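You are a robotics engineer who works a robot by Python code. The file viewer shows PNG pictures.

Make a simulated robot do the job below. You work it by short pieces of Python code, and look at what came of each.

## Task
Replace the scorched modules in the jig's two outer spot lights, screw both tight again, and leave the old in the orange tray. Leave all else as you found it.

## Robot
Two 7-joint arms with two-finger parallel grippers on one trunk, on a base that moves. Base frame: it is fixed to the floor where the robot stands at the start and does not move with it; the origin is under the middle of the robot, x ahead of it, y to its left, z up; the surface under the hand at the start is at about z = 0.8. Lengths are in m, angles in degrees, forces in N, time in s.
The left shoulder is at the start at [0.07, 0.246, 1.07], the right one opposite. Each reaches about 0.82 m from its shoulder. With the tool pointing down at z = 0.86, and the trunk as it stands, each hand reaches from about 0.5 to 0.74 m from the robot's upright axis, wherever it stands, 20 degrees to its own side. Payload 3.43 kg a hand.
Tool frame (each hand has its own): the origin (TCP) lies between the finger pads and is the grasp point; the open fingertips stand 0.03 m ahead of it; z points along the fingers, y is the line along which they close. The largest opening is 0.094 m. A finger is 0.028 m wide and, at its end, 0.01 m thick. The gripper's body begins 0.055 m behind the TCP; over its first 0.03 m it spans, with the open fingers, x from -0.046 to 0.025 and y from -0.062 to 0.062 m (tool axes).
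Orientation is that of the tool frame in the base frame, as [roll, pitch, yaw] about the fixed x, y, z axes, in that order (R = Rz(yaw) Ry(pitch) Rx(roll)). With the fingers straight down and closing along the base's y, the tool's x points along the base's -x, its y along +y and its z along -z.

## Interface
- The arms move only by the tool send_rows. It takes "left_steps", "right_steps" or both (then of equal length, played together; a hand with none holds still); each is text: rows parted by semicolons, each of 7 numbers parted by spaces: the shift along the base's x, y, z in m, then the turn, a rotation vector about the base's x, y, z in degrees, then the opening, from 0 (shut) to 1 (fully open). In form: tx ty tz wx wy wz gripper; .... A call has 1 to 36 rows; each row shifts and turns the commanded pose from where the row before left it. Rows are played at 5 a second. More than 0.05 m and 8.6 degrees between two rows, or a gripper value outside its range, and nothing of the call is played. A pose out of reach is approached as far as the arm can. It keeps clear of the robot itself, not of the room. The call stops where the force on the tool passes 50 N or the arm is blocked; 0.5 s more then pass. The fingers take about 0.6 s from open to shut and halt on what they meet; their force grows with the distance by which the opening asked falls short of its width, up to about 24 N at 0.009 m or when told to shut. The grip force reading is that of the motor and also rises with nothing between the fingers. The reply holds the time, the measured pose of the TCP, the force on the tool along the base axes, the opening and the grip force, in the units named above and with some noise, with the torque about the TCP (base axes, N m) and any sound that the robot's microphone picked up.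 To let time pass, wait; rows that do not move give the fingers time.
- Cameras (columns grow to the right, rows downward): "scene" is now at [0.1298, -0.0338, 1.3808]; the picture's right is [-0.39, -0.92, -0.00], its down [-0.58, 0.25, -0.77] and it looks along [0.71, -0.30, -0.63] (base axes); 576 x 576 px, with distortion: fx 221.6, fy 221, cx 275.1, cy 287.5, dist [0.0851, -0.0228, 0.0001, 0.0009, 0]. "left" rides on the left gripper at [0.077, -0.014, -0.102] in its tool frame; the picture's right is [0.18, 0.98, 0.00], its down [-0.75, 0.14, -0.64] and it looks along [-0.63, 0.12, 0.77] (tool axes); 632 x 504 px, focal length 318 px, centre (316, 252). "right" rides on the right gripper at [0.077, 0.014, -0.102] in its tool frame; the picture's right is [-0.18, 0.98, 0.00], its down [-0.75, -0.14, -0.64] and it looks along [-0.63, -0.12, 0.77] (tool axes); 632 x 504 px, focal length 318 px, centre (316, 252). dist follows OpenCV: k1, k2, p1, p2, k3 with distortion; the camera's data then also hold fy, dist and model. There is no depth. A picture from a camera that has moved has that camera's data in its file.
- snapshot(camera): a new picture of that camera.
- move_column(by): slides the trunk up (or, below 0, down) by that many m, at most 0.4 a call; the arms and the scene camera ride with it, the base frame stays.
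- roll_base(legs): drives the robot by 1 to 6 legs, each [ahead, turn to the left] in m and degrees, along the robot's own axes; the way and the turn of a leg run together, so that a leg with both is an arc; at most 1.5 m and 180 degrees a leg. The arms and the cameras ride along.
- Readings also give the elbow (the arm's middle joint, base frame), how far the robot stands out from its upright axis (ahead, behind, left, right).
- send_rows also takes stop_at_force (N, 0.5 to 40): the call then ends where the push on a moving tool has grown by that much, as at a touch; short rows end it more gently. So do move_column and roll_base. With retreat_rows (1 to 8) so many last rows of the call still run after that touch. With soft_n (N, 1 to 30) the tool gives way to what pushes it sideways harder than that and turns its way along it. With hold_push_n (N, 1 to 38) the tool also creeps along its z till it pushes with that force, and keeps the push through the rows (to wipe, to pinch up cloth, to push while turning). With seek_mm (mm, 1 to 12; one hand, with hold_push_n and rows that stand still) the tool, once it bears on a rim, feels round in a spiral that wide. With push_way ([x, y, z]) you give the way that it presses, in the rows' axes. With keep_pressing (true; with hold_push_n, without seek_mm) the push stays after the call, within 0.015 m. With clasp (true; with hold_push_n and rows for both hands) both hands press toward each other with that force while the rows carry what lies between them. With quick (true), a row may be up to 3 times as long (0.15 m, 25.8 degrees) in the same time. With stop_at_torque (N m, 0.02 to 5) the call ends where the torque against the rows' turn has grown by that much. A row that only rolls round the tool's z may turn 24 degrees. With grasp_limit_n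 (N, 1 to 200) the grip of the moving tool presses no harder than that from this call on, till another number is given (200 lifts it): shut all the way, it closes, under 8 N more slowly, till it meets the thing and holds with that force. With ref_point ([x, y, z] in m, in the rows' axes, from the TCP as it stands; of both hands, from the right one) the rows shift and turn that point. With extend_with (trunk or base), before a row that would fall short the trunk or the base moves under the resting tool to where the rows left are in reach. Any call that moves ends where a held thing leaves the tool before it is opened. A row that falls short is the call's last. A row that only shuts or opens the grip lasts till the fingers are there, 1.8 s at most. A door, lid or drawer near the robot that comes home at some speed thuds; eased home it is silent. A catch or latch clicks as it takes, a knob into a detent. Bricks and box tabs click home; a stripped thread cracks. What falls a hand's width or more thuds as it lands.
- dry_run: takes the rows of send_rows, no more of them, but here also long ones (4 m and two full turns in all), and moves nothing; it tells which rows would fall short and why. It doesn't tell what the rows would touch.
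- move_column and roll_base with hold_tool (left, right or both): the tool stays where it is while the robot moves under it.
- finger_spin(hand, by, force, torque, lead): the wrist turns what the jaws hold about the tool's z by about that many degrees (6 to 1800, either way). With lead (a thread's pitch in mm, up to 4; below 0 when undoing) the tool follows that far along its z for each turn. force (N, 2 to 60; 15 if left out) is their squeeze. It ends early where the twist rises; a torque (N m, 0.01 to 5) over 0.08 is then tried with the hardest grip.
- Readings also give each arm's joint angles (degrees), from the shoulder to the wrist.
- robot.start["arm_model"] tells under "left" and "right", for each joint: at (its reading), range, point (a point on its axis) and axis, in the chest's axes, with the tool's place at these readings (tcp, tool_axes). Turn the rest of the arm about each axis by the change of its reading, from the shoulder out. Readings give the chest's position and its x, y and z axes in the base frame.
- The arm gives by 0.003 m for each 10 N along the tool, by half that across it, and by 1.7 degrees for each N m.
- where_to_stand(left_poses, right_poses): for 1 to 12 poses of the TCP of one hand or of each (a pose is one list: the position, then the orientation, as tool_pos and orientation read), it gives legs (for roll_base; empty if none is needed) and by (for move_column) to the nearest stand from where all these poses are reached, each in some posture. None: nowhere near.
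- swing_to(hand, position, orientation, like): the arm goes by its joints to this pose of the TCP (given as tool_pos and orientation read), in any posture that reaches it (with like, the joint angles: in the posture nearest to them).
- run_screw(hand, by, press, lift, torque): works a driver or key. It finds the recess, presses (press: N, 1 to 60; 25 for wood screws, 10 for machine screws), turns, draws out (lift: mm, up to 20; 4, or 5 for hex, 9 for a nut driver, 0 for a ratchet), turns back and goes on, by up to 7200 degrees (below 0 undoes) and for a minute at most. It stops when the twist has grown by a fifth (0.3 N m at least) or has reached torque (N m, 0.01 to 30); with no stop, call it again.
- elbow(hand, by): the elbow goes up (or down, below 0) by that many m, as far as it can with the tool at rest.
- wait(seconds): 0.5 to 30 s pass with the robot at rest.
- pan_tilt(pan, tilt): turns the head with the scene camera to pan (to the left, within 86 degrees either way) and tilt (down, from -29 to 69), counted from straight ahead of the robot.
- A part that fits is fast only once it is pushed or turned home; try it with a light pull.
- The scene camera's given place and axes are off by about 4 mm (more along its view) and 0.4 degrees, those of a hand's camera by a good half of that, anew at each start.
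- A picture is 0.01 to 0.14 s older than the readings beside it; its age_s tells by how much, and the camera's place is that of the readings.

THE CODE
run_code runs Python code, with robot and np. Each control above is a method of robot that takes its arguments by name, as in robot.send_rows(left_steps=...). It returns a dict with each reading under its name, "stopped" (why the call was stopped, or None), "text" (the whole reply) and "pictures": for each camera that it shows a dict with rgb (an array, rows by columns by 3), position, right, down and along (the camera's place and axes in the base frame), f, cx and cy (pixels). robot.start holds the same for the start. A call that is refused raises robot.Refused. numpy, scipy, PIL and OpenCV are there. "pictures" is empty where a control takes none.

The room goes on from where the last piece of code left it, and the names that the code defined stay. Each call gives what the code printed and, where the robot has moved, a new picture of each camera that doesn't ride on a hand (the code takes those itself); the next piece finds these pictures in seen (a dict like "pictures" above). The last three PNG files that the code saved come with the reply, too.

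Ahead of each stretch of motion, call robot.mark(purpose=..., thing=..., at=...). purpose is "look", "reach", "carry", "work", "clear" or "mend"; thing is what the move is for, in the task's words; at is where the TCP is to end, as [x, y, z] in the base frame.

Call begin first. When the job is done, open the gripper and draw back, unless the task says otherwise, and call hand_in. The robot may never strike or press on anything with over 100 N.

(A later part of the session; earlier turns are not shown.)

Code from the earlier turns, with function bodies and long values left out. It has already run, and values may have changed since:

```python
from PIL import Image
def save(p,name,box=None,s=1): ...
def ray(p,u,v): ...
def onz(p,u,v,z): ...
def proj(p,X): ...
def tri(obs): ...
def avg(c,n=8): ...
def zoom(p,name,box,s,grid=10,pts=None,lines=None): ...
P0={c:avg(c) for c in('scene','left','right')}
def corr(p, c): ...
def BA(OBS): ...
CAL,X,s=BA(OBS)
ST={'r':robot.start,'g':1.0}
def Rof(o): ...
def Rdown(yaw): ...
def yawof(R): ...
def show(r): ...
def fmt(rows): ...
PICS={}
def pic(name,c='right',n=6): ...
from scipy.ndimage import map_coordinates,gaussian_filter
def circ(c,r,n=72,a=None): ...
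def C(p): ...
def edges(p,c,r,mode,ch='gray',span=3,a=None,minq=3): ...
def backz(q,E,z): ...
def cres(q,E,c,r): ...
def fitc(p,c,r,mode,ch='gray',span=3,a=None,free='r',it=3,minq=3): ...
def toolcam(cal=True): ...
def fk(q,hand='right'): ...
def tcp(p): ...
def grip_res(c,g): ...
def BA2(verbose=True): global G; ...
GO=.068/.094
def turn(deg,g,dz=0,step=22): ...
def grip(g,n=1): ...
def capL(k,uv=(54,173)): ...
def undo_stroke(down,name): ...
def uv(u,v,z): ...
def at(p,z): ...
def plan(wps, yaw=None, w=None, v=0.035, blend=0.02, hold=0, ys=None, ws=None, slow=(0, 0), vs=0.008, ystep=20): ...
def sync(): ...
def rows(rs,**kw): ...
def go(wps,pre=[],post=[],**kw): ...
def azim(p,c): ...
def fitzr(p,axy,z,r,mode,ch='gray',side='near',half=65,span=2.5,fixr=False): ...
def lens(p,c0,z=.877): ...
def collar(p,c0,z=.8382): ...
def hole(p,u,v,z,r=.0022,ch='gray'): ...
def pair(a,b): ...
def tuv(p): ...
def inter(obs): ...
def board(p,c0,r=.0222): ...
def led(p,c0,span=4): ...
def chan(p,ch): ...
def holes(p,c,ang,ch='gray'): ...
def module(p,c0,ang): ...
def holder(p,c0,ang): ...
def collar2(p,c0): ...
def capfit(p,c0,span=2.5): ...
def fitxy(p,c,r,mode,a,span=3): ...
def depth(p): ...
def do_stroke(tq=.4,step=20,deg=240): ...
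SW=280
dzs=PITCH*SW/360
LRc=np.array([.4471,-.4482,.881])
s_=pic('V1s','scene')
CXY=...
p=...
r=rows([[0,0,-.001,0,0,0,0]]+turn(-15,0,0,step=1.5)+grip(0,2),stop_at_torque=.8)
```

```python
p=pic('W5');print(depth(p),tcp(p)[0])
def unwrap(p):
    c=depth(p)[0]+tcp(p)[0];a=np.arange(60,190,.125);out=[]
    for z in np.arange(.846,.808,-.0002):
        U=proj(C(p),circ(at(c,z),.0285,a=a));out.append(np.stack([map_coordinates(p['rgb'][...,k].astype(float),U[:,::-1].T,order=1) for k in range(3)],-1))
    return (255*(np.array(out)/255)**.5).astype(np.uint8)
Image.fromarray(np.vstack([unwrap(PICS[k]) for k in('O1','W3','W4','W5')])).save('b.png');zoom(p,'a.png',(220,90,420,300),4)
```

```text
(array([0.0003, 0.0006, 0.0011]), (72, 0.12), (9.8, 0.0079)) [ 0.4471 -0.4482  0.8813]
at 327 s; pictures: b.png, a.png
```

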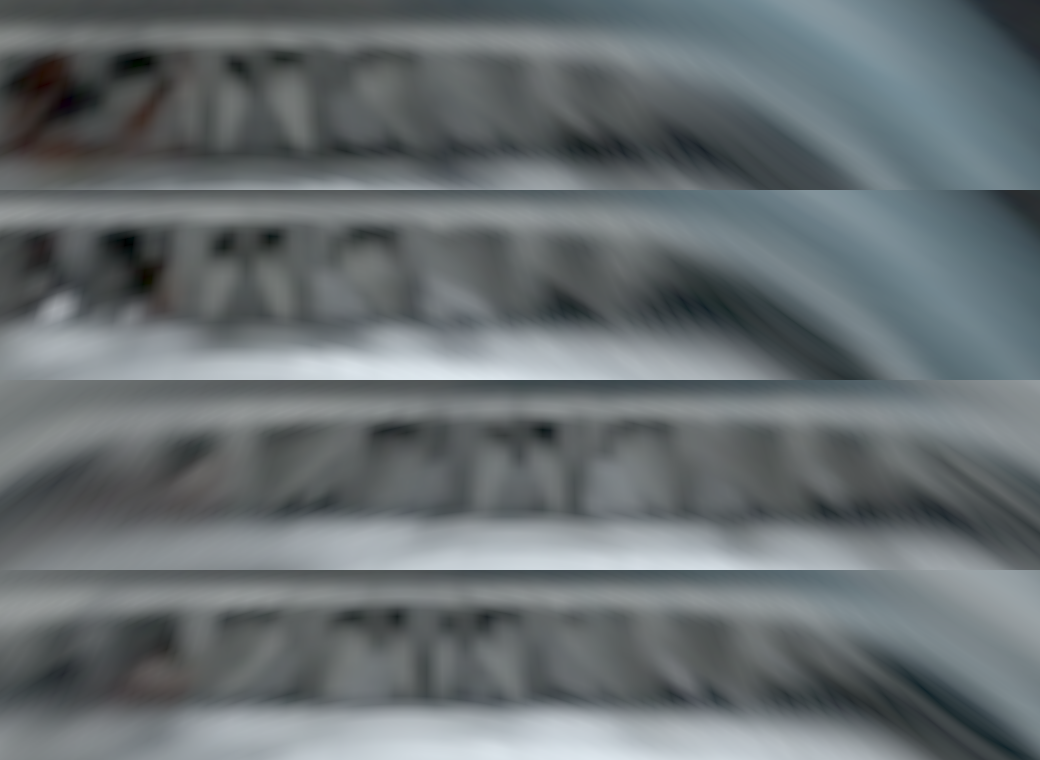

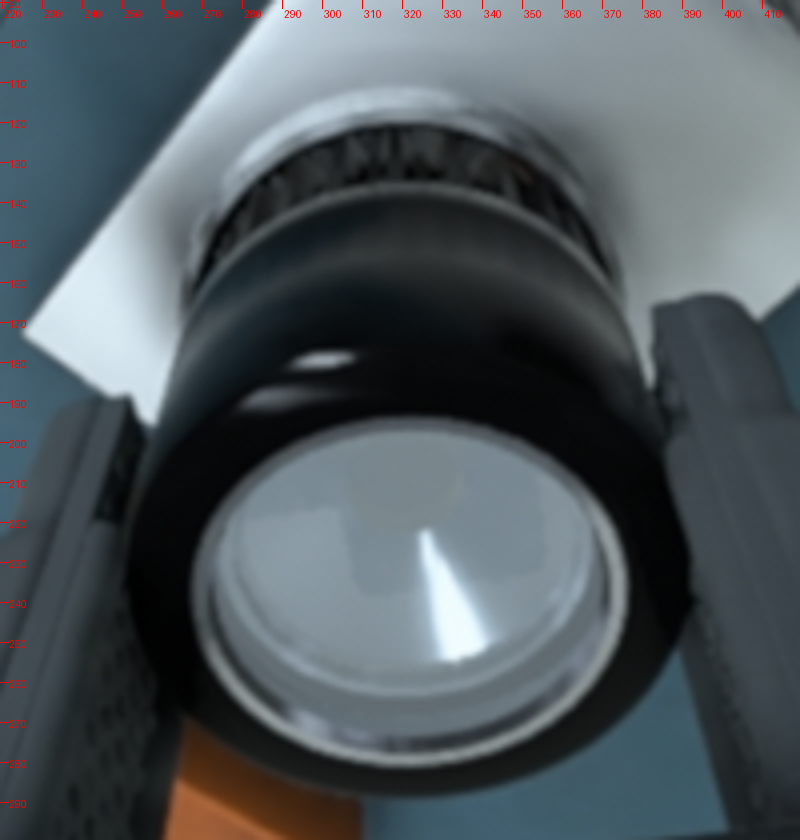

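```python
END=np.array([.41,-.42,1.0])
robot.mark(purpose='clear',thing="right spot light's cap",at=list(END))
rows(grip(.072/.094))
r=go([at(ST['pos'],.95),END],w=.094,ws=(.05,0),yaw=-21.4,ys=(.05,0),slow=(.02,0),vs=.01,hold=2)
p=pic('Z1');save(p,'a.png',s=2)
for k in('LL','LM','LR'):
    try:c,rr,E,st=fitc(p,X[k],.0223,'fall',span=4,minq=8);print(k,c-X[k],rr,st)
    except Exception as ex:print(k,ex)
s_=pic('Z1s','scene');zoom(s_,'c.png',(245,270,450,365),6);zoom(P0['scene'],'b.png',(245,270,450,365),6)
```

```text
t 328.0 stopped None pos [0.4467, -0.4493, 0.8814] ori [179.9, -0.5, 119.5] yaw -60.5 
  F [0.7, 0.1, 1.1] M [0.01, 0.0, 0.0] open 0.0721 gf 0.0 q [153.1, 79.4, 21.0, 104.8, -51.9, -98.0, 109.1]
   ['right_mean force: [0.62, -0.21, 0.34]', "right joints allow a turn about the tool's z of: [150.0, -280.0]"]
t 330.6 stopped None pos [0.4074, -0.4199, 1.0003] ori [179.9, -0.5, 158.9] yaw -21.1 
  F [-0.6, 0.7, -0.2] M [-0.02, -0.01, -0.01] open 0.0937 gf 0.0 q [153.5, 86.0, 44.4, 112.1, -30.1, -133.3, 96.3]
   ['right_mean force: [-0.54, 0.03, 0.17]', "right joints allow a turn about the tool's z of: [70.0, -270.0]"]
LL [0.0015 0.0004 0.    ] 0.02240011273874636 (72, 0.16)
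LM [0.0018 0.0006 0.    ] 0.02244336742057576 (51, 0.09)
LR [0.0017 0.0006 0.    ] 0.022563248568900254 (72, 0.08)
at 331 s; pictures: scene, a.png, c.png, b.png
```

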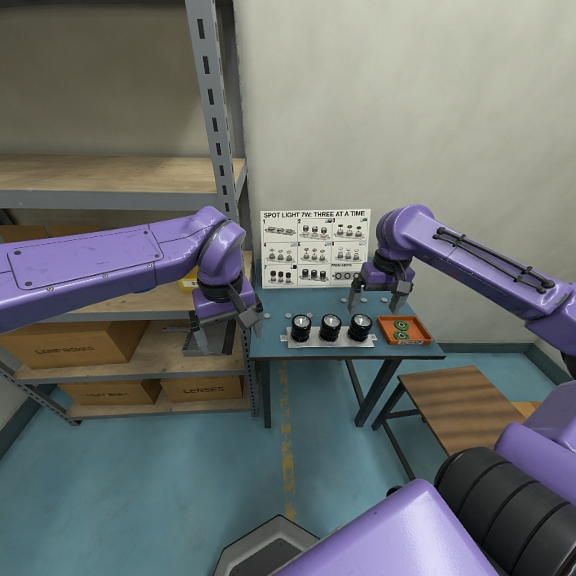

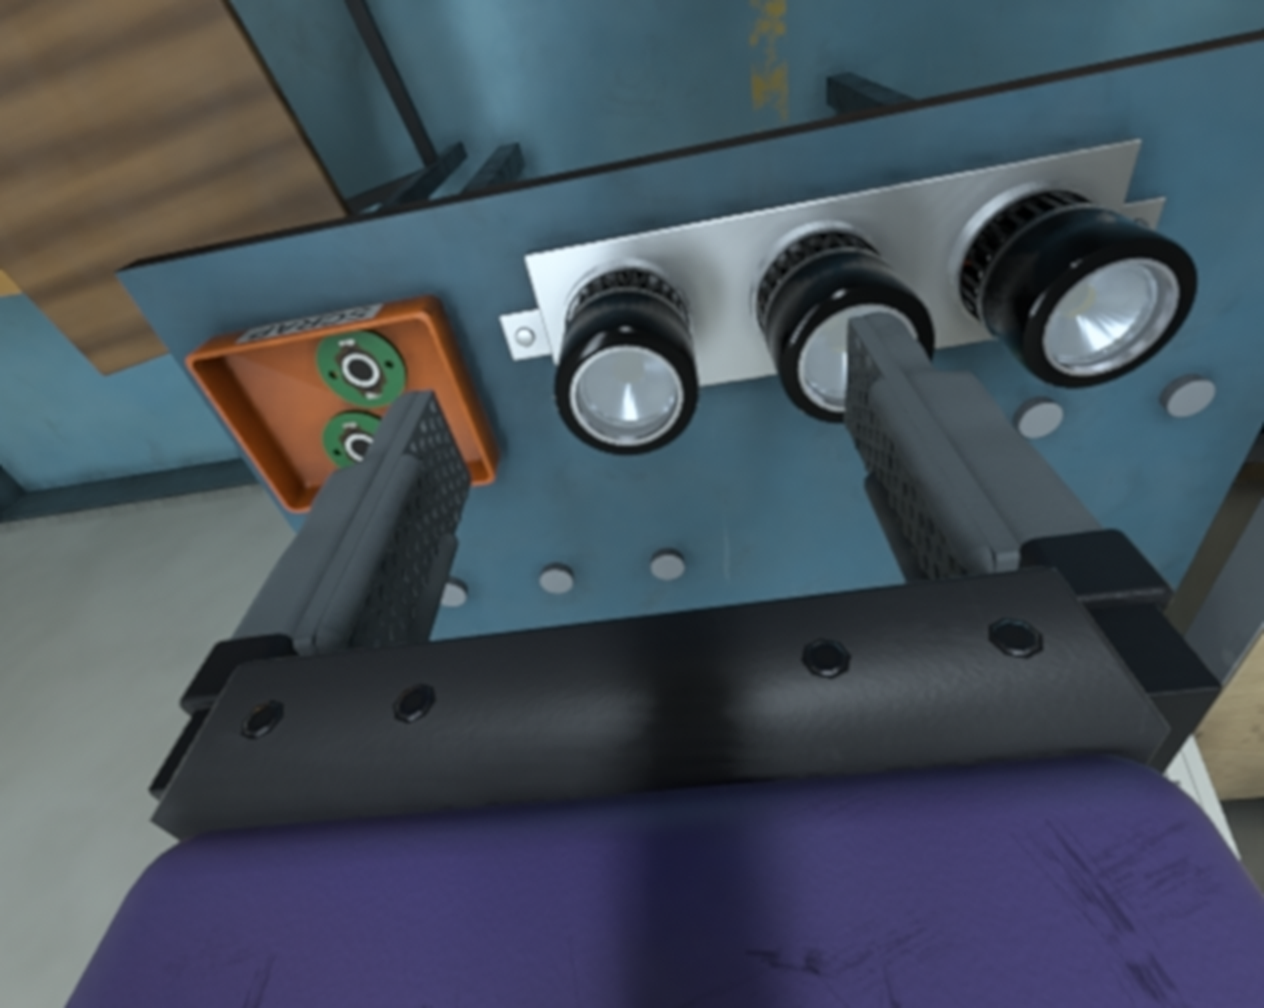

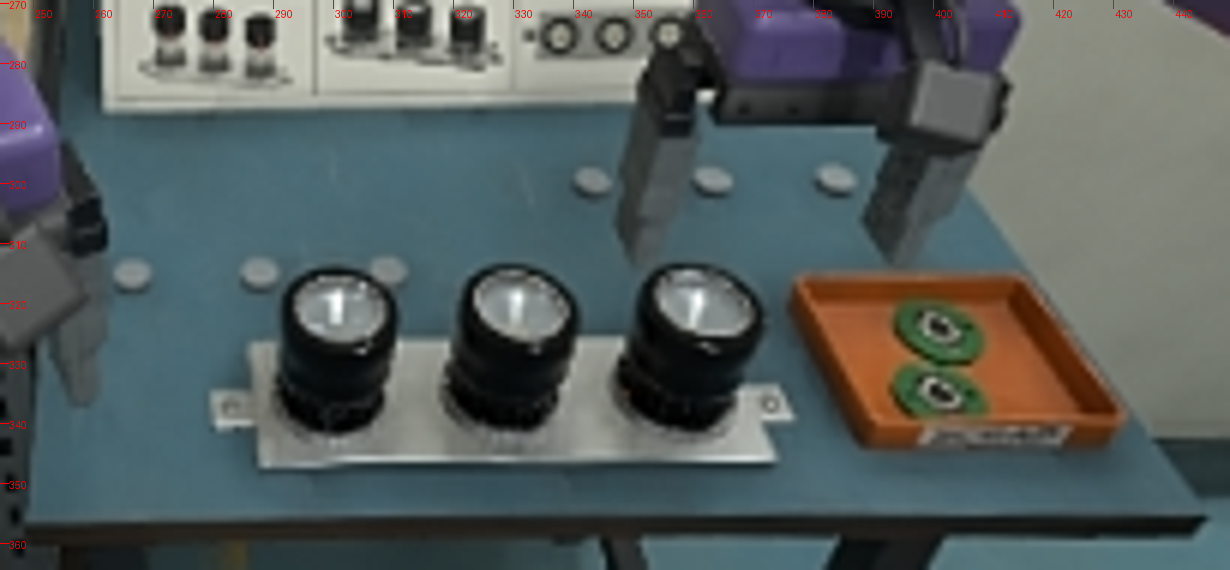

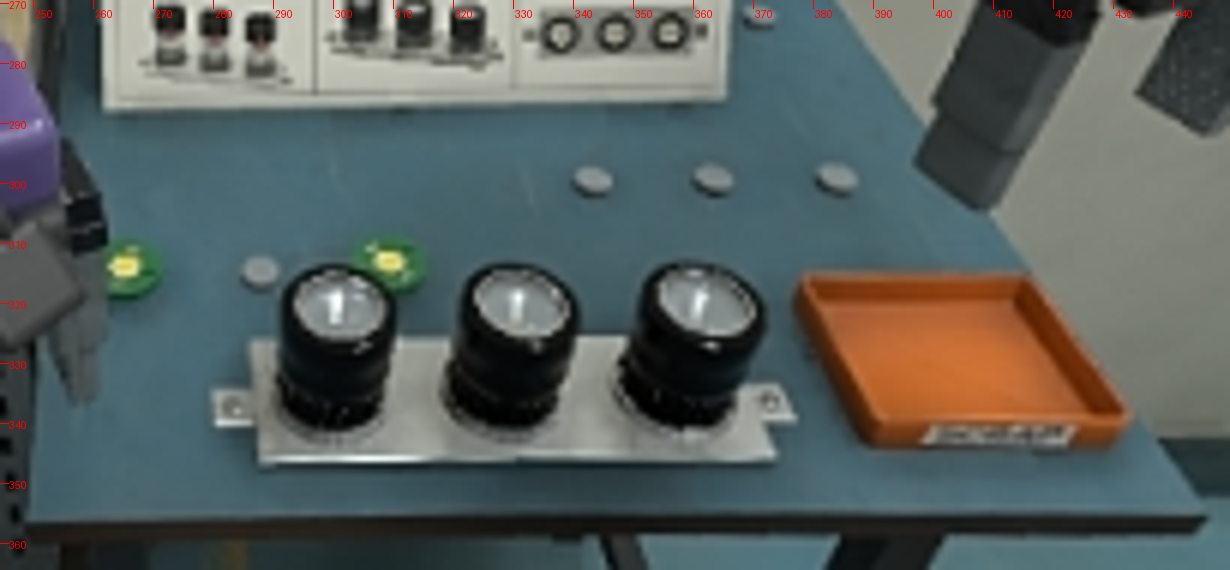

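Request:
hand_in()

```text
Handed in.
```

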